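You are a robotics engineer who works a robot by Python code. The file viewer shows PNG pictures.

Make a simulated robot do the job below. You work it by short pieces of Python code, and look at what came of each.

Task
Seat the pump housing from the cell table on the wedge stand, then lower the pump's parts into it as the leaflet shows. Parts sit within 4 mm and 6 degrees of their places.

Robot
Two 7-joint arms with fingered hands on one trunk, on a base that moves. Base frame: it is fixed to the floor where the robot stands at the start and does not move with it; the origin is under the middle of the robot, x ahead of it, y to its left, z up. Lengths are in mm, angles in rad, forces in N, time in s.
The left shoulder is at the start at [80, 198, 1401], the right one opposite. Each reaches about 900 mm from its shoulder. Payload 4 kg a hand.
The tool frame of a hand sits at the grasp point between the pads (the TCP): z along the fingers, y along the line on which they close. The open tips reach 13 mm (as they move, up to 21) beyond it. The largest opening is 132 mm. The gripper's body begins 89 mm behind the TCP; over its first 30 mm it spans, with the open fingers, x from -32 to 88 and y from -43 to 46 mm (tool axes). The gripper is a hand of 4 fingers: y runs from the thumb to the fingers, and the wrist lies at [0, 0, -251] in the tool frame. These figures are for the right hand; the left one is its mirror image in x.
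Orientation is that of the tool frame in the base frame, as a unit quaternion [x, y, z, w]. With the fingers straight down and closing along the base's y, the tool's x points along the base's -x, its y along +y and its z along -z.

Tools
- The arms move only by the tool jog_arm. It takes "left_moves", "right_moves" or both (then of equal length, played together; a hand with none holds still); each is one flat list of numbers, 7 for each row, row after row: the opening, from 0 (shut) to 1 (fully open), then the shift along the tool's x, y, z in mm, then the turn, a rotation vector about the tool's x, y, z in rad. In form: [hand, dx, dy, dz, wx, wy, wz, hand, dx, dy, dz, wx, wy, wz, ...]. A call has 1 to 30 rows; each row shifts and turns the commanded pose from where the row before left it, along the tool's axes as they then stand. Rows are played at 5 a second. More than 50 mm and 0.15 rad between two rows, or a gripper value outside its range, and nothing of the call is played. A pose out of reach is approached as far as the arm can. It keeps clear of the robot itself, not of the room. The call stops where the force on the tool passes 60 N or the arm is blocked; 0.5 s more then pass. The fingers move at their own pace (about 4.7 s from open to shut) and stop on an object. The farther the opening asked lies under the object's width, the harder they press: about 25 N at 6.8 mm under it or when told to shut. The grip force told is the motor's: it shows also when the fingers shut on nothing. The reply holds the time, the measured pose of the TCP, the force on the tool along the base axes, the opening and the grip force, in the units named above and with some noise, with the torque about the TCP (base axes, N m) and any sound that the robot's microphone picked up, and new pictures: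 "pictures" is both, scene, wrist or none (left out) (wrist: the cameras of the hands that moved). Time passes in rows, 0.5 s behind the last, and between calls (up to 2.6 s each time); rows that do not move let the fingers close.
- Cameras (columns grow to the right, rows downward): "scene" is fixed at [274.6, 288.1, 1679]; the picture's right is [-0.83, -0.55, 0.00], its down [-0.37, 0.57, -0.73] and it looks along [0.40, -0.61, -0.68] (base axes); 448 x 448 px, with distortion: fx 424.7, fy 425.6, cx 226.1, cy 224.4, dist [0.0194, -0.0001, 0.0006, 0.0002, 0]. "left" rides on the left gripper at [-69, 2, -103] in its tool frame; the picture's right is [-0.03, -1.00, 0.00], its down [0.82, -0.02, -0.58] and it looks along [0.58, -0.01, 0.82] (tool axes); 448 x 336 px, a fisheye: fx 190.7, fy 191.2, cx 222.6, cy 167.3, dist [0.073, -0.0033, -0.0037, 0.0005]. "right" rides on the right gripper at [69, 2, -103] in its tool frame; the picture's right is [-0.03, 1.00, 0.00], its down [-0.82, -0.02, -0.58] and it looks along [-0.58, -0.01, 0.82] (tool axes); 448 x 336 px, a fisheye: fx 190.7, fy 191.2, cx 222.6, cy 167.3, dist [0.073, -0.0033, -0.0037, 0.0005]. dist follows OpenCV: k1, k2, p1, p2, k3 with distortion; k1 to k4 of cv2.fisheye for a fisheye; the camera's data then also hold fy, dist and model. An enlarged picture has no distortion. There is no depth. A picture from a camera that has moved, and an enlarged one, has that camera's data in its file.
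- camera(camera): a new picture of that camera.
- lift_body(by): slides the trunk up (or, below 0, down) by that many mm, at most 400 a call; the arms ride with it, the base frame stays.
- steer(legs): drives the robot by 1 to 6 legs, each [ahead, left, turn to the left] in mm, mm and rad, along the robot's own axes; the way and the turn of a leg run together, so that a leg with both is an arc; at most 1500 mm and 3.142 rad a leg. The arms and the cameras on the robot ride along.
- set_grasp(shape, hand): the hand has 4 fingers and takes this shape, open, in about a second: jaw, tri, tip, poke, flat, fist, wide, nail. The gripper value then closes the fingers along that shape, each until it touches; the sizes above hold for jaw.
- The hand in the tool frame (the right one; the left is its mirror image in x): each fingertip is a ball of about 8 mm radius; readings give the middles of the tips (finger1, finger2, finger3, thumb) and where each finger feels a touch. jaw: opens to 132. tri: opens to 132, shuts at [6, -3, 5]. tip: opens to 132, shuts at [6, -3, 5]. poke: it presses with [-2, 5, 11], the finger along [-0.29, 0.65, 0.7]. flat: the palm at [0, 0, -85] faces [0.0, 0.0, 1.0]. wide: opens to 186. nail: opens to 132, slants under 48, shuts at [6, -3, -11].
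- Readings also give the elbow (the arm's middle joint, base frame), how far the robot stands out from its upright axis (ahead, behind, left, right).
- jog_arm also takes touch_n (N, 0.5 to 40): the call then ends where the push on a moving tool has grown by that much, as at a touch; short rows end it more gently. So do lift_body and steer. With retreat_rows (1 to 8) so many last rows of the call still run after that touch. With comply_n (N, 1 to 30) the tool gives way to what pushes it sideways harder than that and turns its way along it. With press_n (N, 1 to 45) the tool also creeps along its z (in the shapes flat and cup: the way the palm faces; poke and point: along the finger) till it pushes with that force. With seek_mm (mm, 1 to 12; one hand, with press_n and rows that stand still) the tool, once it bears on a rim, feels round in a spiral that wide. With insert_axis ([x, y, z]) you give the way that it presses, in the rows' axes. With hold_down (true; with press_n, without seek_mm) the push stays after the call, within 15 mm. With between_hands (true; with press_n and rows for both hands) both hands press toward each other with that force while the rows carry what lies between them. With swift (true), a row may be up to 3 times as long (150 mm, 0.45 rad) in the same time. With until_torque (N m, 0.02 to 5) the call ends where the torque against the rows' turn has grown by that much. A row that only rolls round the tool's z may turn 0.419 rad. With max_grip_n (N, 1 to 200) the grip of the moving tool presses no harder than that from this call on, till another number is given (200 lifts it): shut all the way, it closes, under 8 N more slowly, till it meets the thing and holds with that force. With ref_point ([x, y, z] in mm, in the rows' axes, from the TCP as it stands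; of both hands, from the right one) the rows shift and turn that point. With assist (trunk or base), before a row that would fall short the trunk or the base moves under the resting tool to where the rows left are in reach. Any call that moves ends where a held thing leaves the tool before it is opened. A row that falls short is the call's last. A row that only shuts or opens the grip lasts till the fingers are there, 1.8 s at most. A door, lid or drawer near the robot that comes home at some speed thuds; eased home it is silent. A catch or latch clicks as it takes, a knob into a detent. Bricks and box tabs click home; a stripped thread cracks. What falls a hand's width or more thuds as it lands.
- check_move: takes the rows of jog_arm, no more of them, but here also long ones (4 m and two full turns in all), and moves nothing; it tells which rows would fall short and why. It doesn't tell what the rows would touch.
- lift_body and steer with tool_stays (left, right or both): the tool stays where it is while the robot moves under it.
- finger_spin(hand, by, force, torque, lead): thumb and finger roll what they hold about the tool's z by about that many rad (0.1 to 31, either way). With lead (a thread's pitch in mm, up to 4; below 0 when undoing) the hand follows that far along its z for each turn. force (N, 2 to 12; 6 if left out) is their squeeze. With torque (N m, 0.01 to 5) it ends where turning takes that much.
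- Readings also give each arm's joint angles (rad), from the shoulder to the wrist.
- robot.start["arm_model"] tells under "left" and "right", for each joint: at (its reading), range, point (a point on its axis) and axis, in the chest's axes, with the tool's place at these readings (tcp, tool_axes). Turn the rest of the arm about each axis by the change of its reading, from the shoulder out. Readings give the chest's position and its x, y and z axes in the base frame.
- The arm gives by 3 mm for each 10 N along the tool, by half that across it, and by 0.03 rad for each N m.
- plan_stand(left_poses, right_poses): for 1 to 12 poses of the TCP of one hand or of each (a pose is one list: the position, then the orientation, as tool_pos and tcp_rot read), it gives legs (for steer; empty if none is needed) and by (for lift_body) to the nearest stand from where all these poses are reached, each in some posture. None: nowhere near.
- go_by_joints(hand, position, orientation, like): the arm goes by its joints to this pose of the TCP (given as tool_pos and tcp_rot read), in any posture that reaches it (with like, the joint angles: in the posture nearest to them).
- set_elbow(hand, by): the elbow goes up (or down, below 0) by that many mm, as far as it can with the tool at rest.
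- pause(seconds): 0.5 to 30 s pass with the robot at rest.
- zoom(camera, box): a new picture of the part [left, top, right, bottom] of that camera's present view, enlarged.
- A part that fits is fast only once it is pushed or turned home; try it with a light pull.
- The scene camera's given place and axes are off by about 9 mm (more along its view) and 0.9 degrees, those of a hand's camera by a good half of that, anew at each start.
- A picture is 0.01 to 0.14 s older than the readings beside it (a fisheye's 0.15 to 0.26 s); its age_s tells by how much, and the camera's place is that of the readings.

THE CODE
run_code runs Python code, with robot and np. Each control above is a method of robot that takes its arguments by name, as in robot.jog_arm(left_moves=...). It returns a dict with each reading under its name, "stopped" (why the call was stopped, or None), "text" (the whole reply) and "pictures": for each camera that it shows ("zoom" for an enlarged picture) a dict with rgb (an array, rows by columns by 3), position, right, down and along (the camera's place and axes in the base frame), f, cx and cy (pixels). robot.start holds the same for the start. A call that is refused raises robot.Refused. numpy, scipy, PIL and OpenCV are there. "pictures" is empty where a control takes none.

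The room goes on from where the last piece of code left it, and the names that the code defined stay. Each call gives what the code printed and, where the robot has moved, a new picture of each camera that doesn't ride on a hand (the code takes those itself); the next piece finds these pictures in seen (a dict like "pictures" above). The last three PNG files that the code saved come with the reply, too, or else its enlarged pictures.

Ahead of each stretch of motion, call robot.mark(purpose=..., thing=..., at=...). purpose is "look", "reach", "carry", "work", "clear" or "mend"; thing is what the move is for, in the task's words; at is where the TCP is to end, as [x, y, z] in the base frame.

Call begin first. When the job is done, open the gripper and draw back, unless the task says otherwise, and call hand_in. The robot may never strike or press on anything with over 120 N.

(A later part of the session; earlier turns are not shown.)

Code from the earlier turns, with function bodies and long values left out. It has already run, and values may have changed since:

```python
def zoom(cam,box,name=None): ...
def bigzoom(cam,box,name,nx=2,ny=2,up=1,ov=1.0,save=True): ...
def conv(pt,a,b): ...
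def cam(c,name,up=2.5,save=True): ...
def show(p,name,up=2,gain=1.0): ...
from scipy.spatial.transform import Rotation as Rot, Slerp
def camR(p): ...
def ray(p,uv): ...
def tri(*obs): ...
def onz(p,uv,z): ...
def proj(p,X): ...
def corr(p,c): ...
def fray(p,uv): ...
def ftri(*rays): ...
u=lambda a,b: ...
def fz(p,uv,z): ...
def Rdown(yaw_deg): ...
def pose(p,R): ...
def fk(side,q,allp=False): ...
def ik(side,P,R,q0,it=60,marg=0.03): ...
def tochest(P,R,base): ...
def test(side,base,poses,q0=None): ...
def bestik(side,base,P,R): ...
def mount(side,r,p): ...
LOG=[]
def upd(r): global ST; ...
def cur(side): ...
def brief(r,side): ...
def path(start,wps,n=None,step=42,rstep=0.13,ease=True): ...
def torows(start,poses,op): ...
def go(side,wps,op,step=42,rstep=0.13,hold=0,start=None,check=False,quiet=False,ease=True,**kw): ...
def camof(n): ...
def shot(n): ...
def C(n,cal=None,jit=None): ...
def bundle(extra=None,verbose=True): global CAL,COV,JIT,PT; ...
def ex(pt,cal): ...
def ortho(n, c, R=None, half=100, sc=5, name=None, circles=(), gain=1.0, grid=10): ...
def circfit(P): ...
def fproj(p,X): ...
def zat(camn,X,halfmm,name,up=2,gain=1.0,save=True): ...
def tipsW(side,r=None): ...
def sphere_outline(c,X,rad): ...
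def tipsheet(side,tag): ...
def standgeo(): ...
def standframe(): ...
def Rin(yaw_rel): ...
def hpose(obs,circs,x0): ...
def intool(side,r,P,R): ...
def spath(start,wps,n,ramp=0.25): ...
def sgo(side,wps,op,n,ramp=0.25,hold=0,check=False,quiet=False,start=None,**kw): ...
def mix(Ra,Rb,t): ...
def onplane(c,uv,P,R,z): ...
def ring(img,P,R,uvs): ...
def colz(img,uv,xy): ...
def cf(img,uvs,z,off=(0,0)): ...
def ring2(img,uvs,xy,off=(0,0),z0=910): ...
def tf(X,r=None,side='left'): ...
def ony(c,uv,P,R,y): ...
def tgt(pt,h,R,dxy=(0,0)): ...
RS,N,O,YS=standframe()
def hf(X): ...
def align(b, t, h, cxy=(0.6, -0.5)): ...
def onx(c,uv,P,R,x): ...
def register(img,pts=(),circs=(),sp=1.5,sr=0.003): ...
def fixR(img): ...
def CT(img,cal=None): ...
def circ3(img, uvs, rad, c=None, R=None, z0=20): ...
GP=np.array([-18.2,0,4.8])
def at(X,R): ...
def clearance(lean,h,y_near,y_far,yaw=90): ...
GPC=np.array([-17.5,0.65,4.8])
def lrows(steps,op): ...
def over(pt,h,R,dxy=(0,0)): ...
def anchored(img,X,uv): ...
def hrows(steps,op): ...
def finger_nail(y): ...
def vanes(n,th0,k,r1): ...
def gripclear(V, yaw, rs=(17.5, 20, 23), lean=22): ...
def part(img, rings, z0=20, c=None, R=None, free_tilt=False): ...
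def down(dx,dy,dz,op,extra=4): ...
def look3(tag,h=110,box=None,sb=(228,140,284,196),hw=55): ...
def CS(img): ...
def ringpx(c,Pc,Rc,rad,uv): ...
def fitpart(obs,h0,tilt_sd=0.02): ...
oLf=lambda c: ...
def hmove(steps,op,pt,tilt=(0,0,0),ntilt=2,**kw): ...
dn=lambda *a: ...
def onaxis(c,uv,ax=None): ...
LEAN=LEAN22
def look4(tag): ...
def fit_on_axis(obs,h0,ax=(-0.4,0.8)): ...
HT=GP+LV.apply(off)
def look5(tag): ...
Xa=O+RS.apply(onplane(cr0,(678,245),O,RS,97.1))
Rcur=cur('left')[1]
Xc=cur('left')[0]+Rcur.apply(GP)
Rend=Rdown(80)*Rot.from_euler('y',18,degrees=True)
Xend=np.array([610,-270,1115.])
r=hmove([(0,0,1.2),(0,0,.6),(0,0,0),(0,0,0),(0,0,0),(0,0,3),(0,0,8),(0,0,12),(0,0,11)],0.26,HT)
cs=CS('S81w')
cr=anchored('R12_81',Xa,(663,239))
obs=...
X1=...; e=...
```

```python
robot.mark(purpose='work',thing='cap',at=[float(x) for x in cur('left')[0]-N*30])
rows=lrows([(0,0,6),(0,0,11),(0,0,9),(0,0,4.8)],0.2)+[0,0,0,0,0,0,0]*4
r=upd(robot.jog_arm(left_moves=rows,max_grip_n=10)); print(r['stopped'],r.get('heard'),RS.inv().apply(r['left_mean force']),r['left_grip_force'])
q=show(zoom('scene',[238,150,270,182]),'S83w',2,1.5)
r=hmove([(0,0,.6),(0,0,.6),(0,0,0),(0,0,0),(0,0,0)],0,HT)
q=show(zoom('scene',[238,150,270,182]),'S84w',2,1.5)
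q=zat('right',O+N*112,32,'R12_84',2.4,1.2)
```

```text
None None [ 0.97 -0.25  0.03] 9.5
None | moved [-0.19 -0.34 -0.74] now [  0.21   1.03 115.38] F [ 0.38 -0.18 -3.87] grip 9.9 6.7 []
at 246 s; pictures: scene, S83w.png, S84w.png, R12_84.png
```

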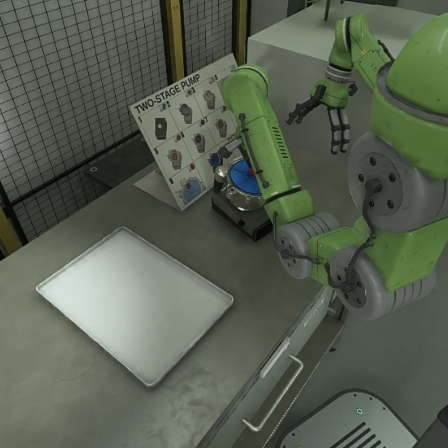

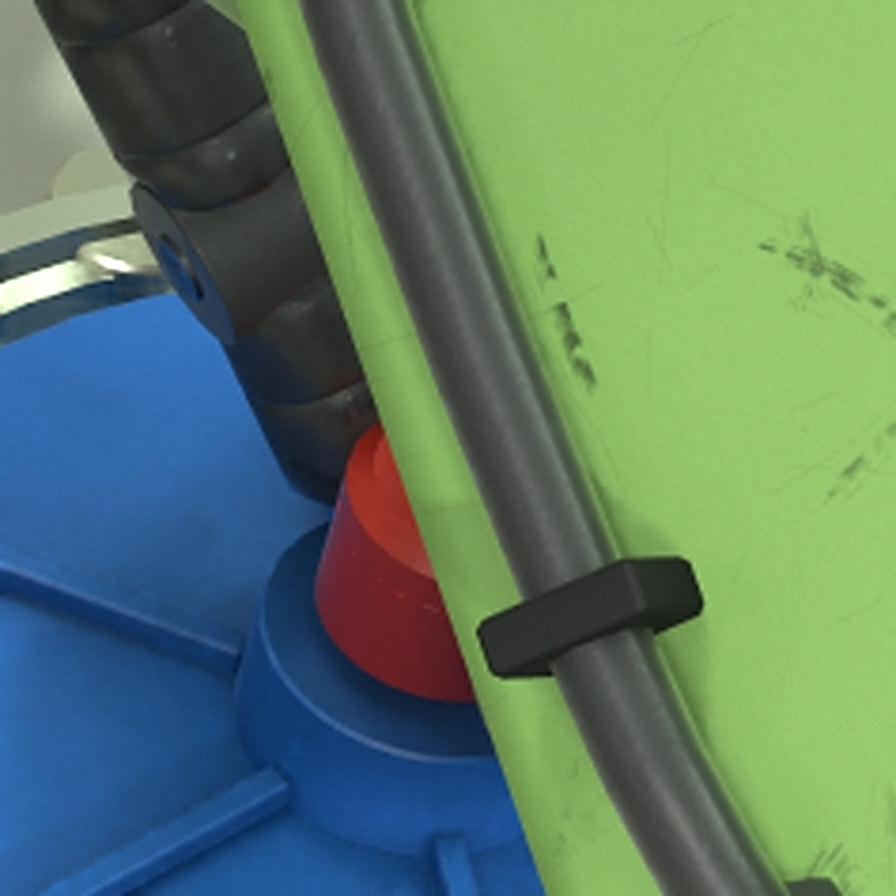

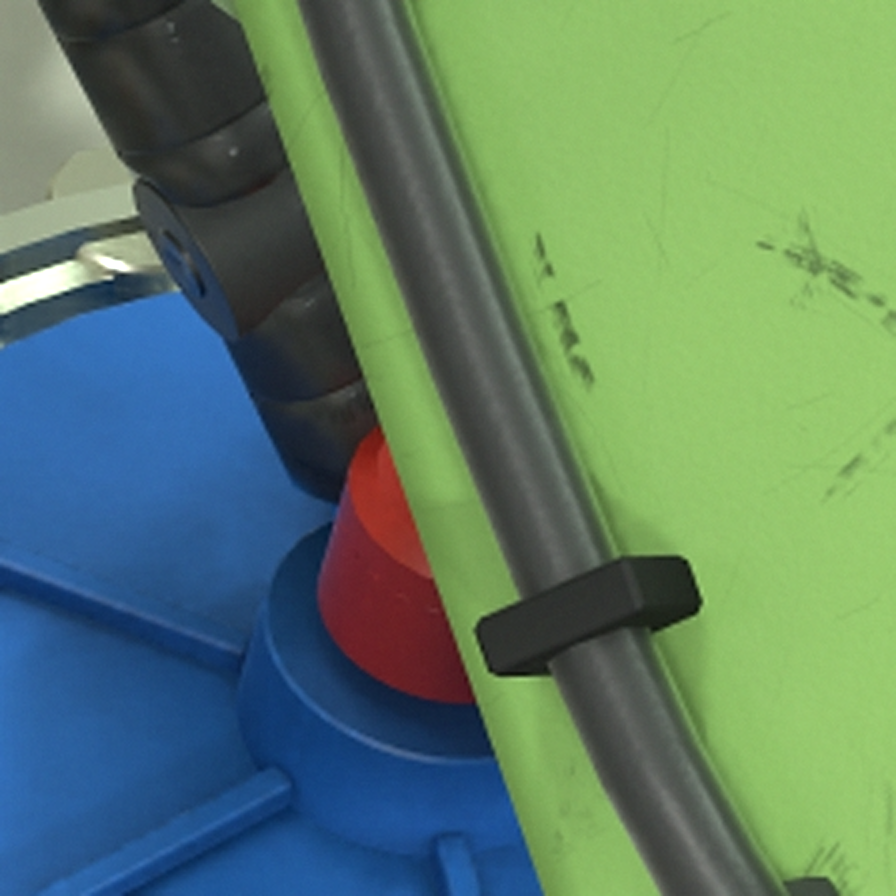

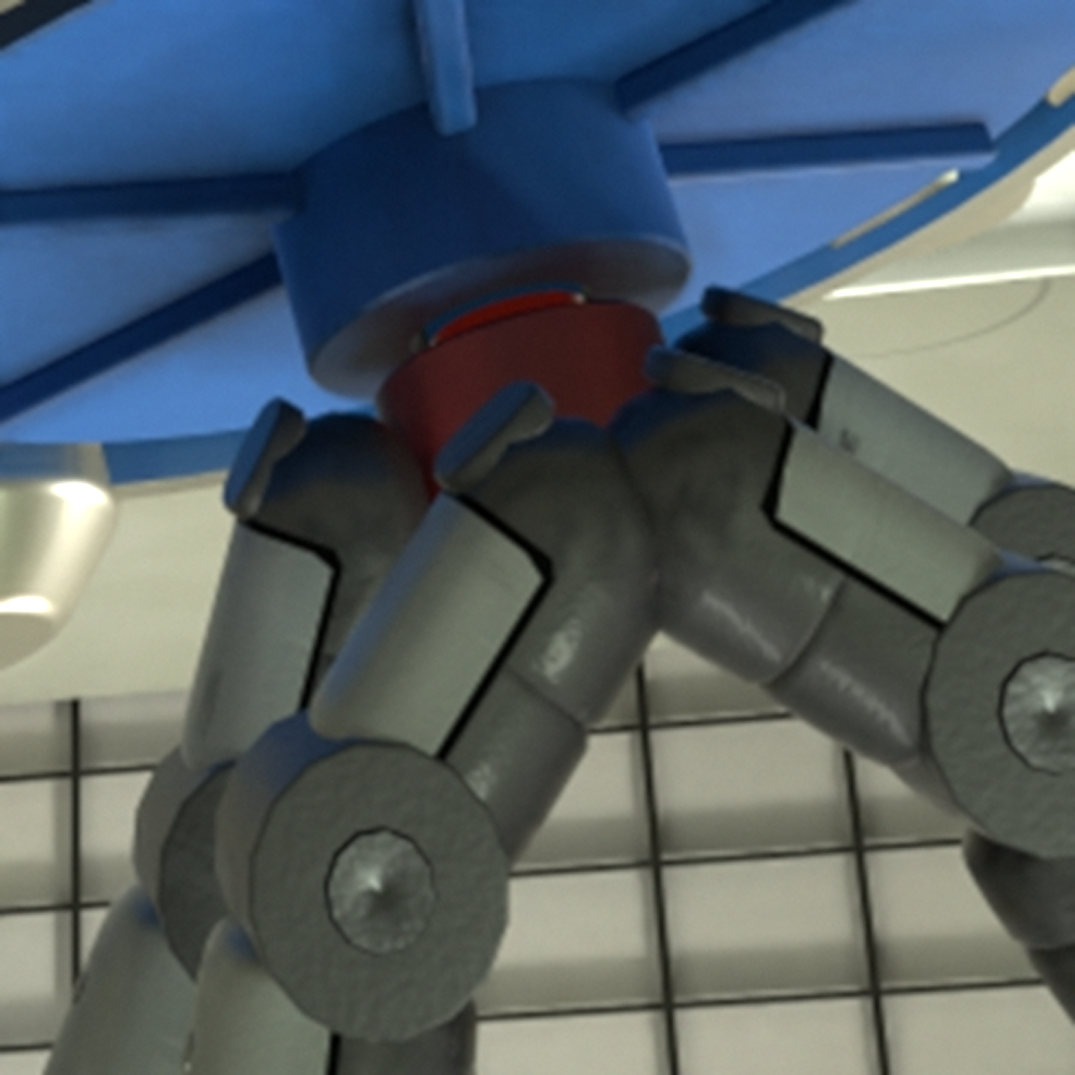

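```python
robot.mark(purpose='work',thing='cover',at=[float(x) for x in cur('left')[0]-N*15])
rows=lrows([(0,0,1.0),(0,0,0),(0,0,0),(0,0.6,0),(0,0.7,2),(0,0.4,4),(0,0,4),(0,0,3),(0,0,2.5),(0,0,2),(0,0,1.5)]+[(0,0,0)]*5,0.28)
r=upd(robot.jog_arm(left_moves=rows,touch_n=25)); print(r['stopped'],r.get('heard'),RS.inv().apply(r.get('left_mean force',r['left_contact_force'])),r['left_gripper_width'],r.get('left_touch'))
look4(85)
```

```text
None None [-1.82  0.07  9.46] 36.9 [[-22.6, 26.7, 14.1], None, None, [-22.9, -29.1, 14.9]]
at 251 s; pictures: scene, L85w.png, S85w.png, R12_85.png
```

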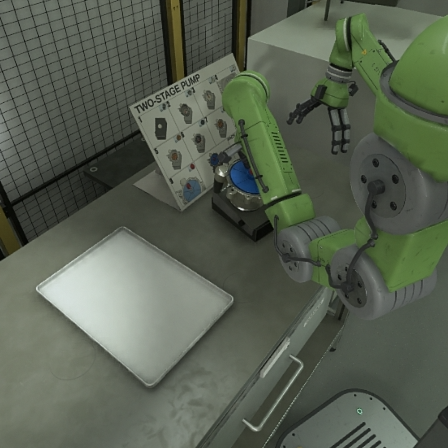

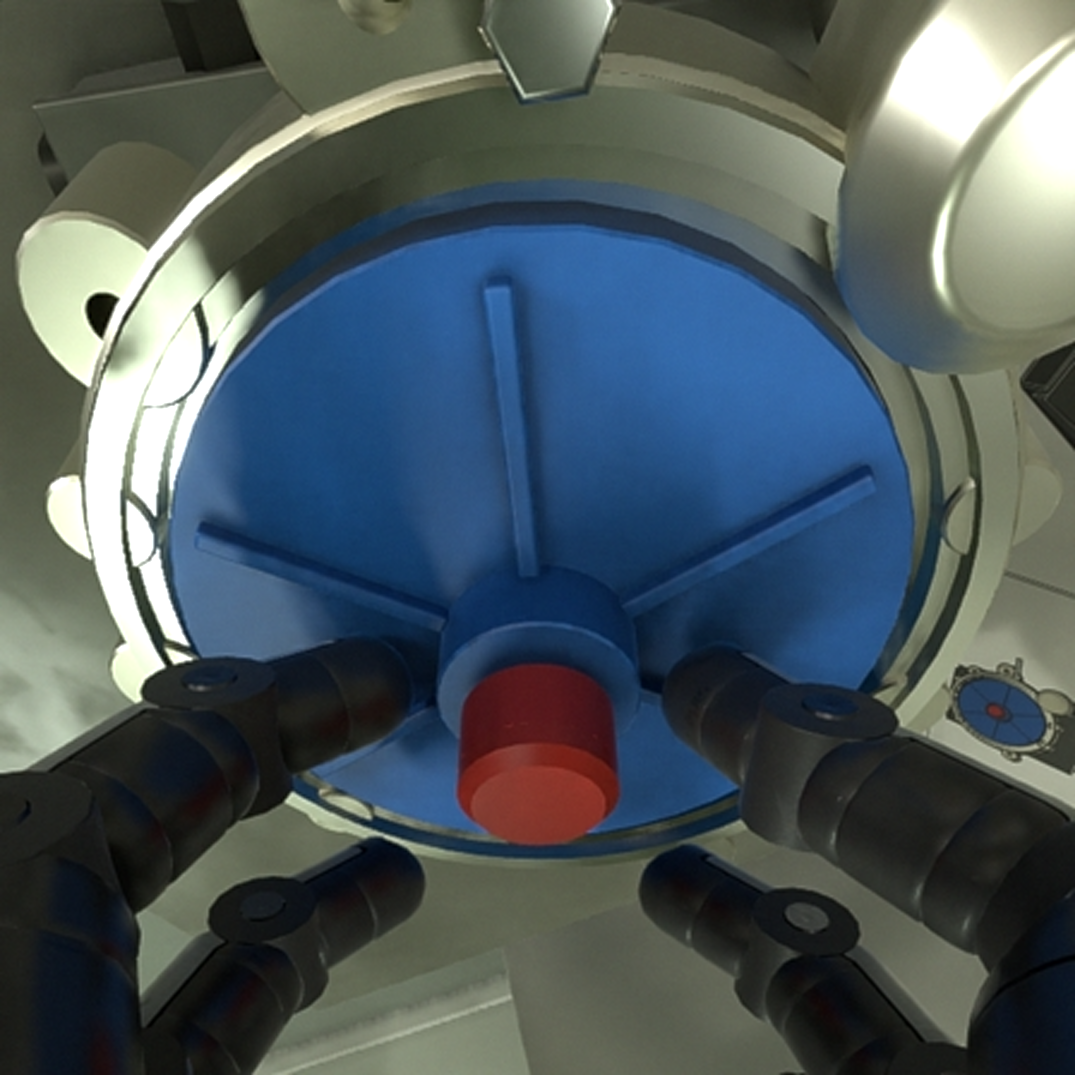

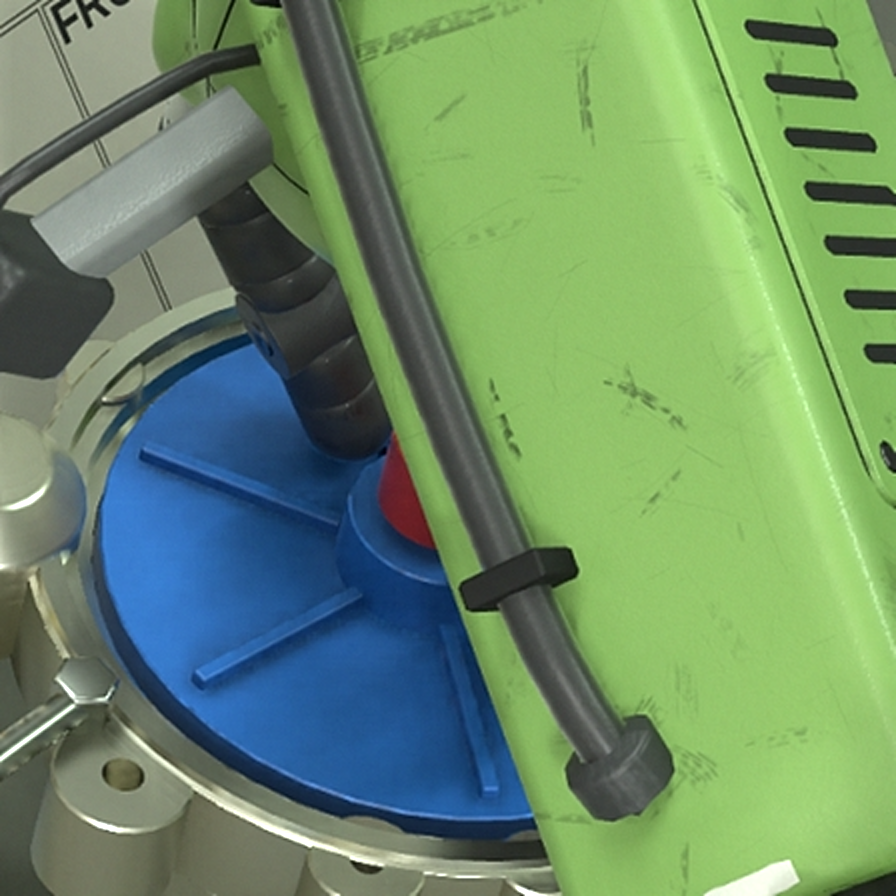

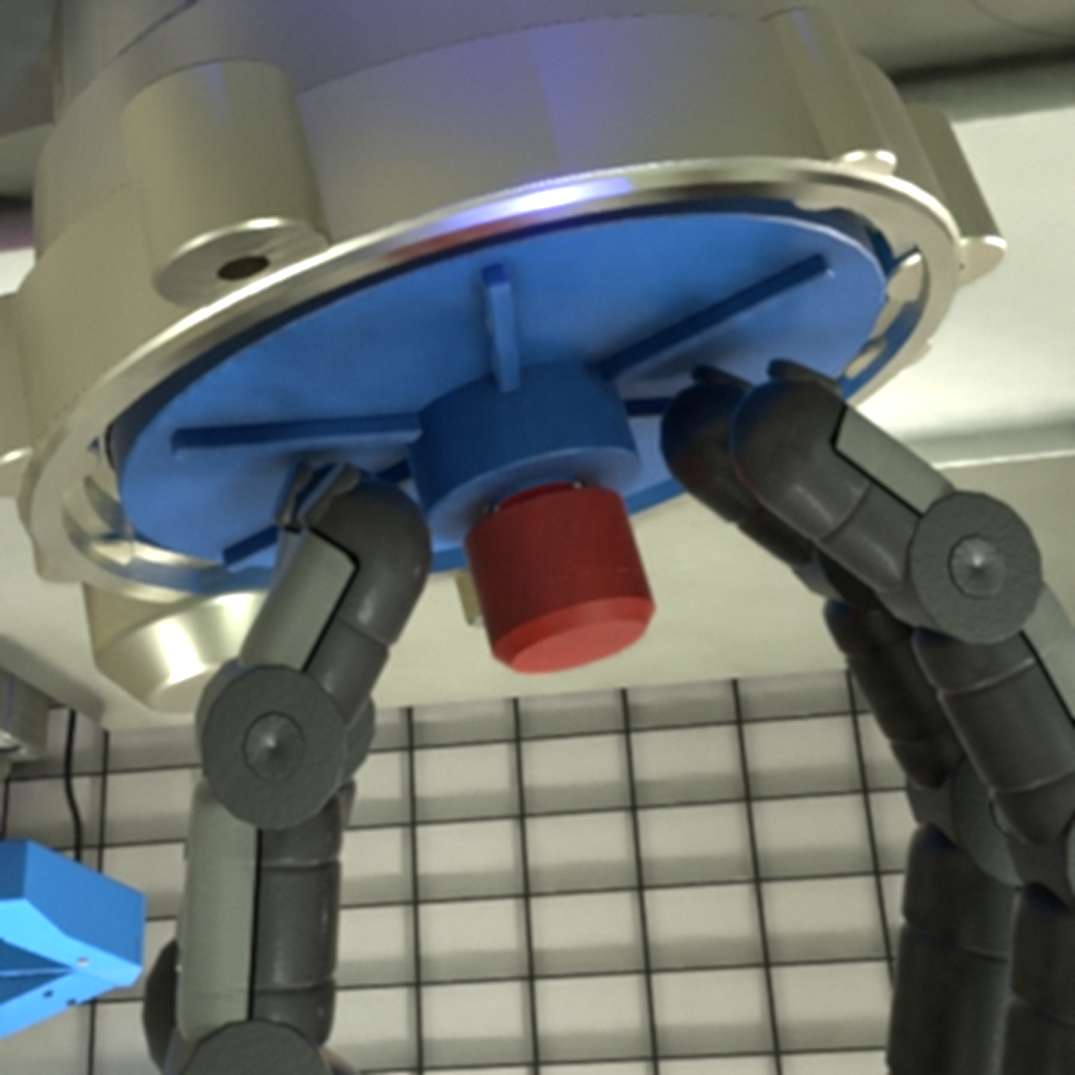

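```python
r=upd(robot.jog_arm(left_moves=lrows([(0,0,2),(0,0,1.7)]+[(0,0,0)]*4,0.28))); print(r['stopped'],r.get('heard'),RS.inv().apply(r['left_mean force']))
q=show(zoom('scene',[224,138,284,198]),'S86w',2,1.5)
if not r.get('heard'):
    Rcur=cur('left')[1]; Xc=cur('left')[0]+Rcur.apply(GP)
    Rend=Rdown(80)*Rot.from_euler('y',18,degrees=True); Xend=np.array([600,-260,1125.])
    robot.mark(purpose='clear',thing='pump',at=[float(x) for x in at(Xend,Rend)[0]])
    wps=[at(Xc+N*25,Rcur),at(Xc+N*50,Rcur),at(Xc+N*78+RS.apply([0,45,0]),mix(Rcur,Rend,.2)),at(Xend,Rend)]
    r=sgo('left',wps,[0.28,0.28,0.45,0.65,0.8],14,ramp=0.35,hold=2,quiet=True); print(r['stopped'],r.get('heard'),cur('left')[0],r['left_gripper_width'])
    q=show(zoom('scene',[195,135,305,245]),'S87w',2,1.4)
    q=zat('right',O+N*60,100,'R12_87',2.4,1.2)
```

```text
None None [-2.69  1.67 17.73]
left hand would fall short: row 10, 11, 12, 13 (row 10: joint 3, 6 at its end (1 is at the shoulder); short by 8.0 mm and 0.017 rad; no clear posture reaches the last pose from here; it does with the base -71.0 mm ahead and 71.0 to the left; it does with the tool turned by [-0.035, -0.244, 0.087] rad about the base axes; with assist the robot looks for a place from which the rows are in reach)
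left fingertips at the last pose, as now bent (base frame): [[575.0, -256.0, 1116.0], [569.0, -290.0, 1126.0], [623.0, -299.0, 1127.0], [628.0, -264.0, 1116.0]]
Traceback (most recent call last):
  File "code131", line 8, in <module>
    r=sgo('left',wps,[0.28,0.28,0.45,0.65,0.8],14,ramp=0.35,hold=2,quiet=True); print(r['stopped'],r.get('heard'),cur('left')[0],r['left_gripper_width'])
                                                                                      ~^^^^^^^^^^^
TypeError: 'NoneType' object is not subscriptable
at 253 s; pictures: scene, S86w.png
```

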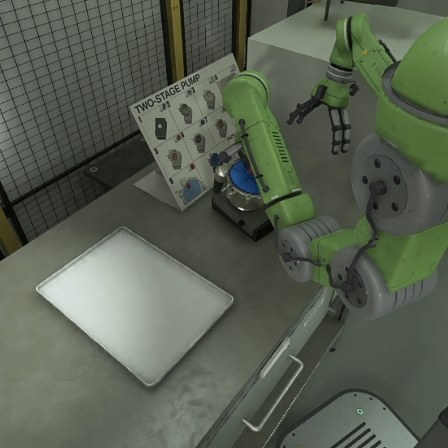

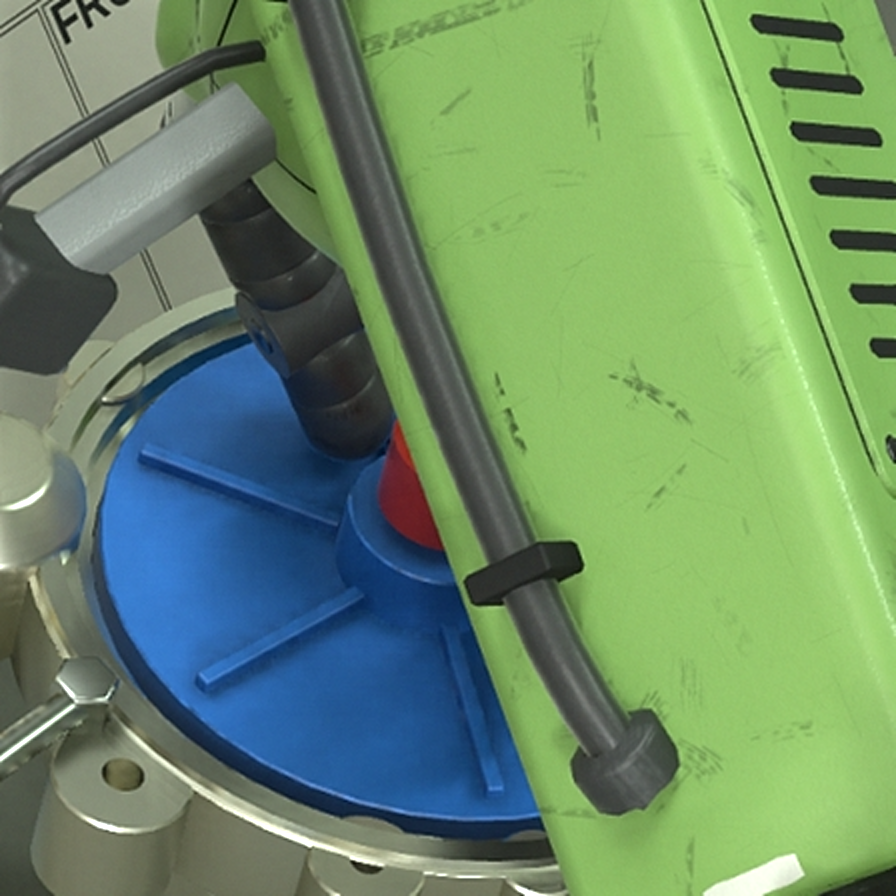

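```python
Rend=mix(Rcur,Rdown(85)*LEAN,.5); Xend=np.array([685,-240,1075.])
robot.mark(purpose='clear',thing='pump',at=[float(x) for x in at(Xend,Rend)[0]])
wps=[at(Xc+N*25,Rcur),at(Xc+N*48,Rcur),at(Xc+N*68+RS.apply([4,50,0]),Rcur),at(Xend,Rend)]
r=sgo('left',wps,[0.28,0.28,0.42,0.6,0.75],14,ramp=0.35,hold=2,quiet=True)
if r:
    print(r['stopped'],r.get('heard'),cur('left')[0],r['left_gripper_width'])
    q=show(zoom('scene',[195,135,305,245]),'S87w',2,1.4)
    q=zat('right',O+N*60,100,'R12_87',2.4,1.2)
    q=show(zoom('scene',[224,138,284,198]),'S88w',2,1.5)
```

```text
None None [ 682.6 -253.6 1077.6] 97.5
at 256 s; pictures: scene, S87w.png, R12_87.png, S88w.png
```

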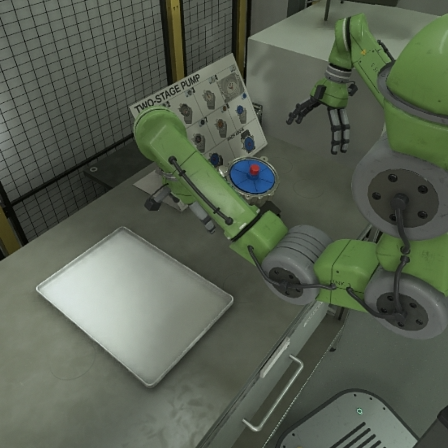

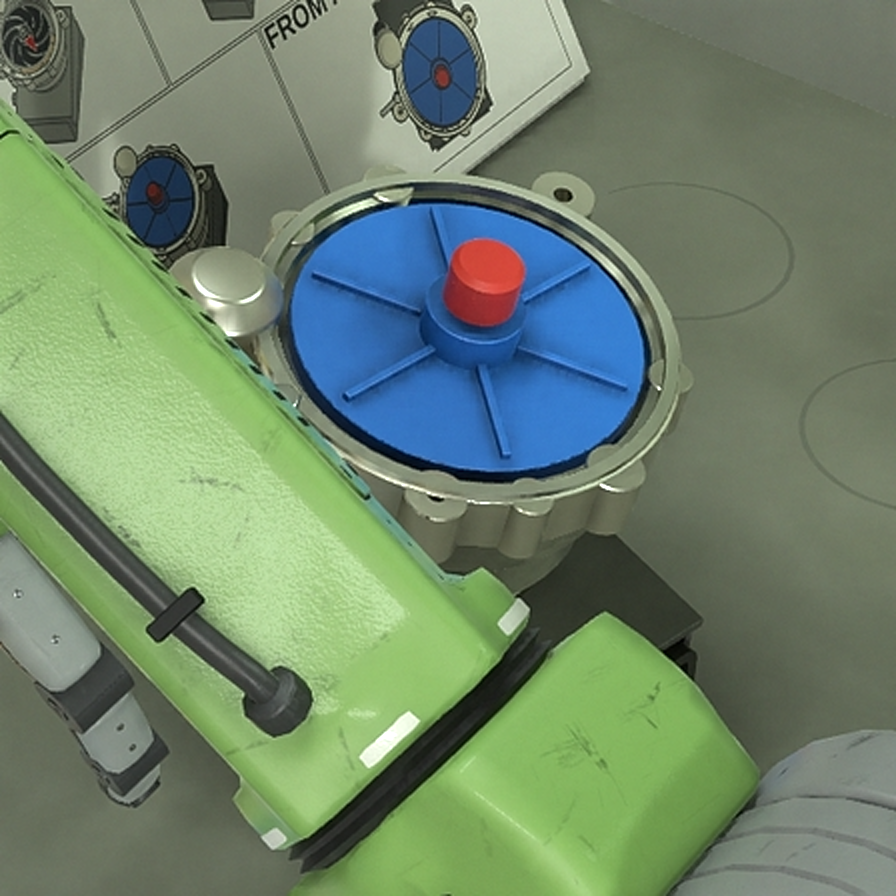

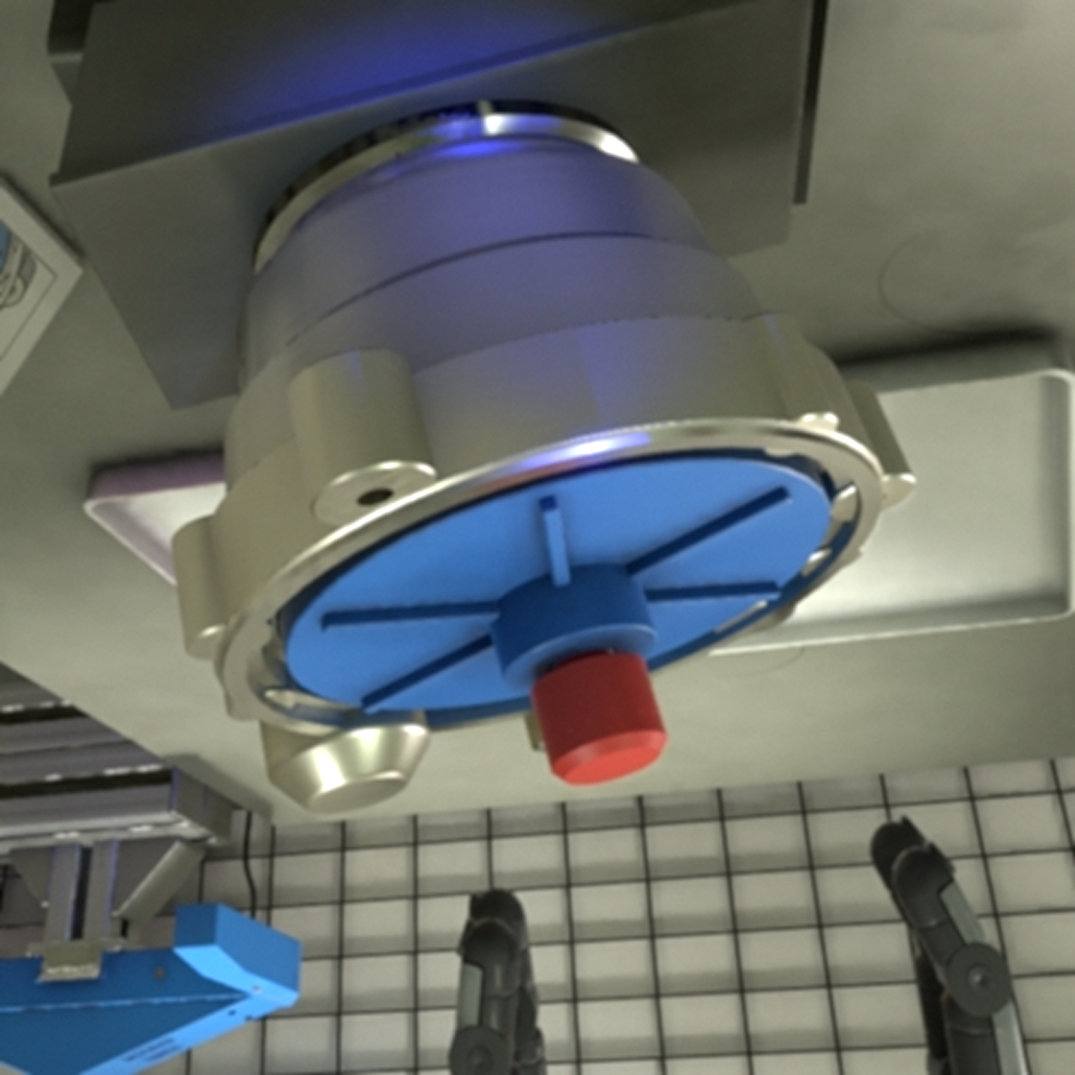

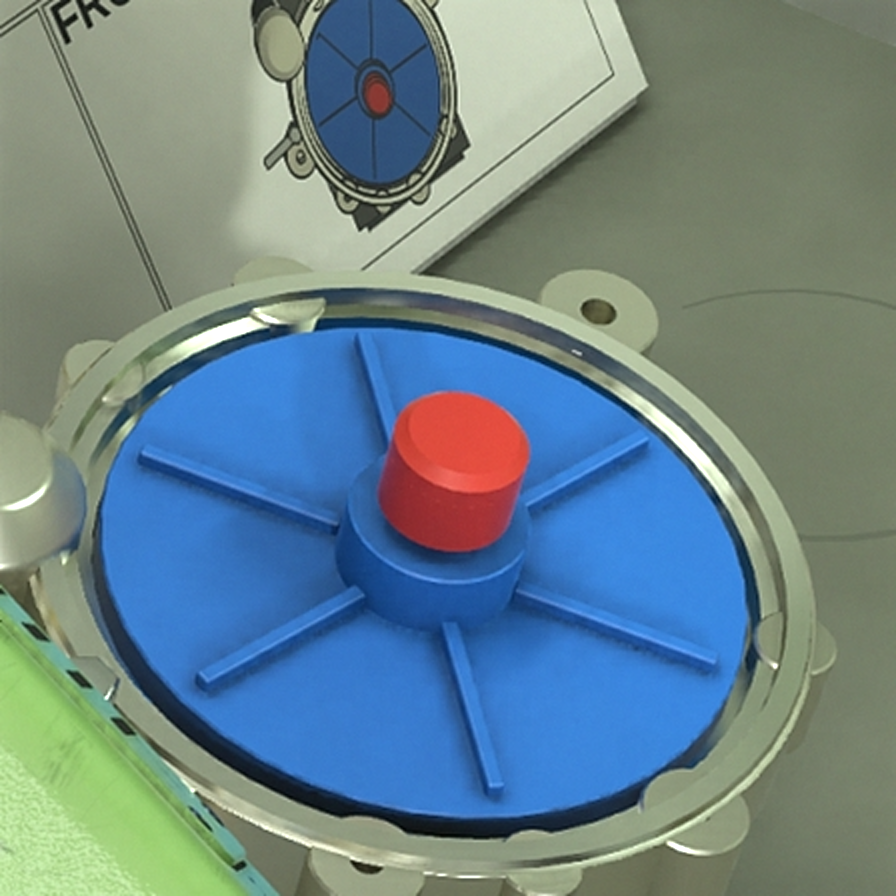

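Request:
hand_in()

```text
Handed in.
```

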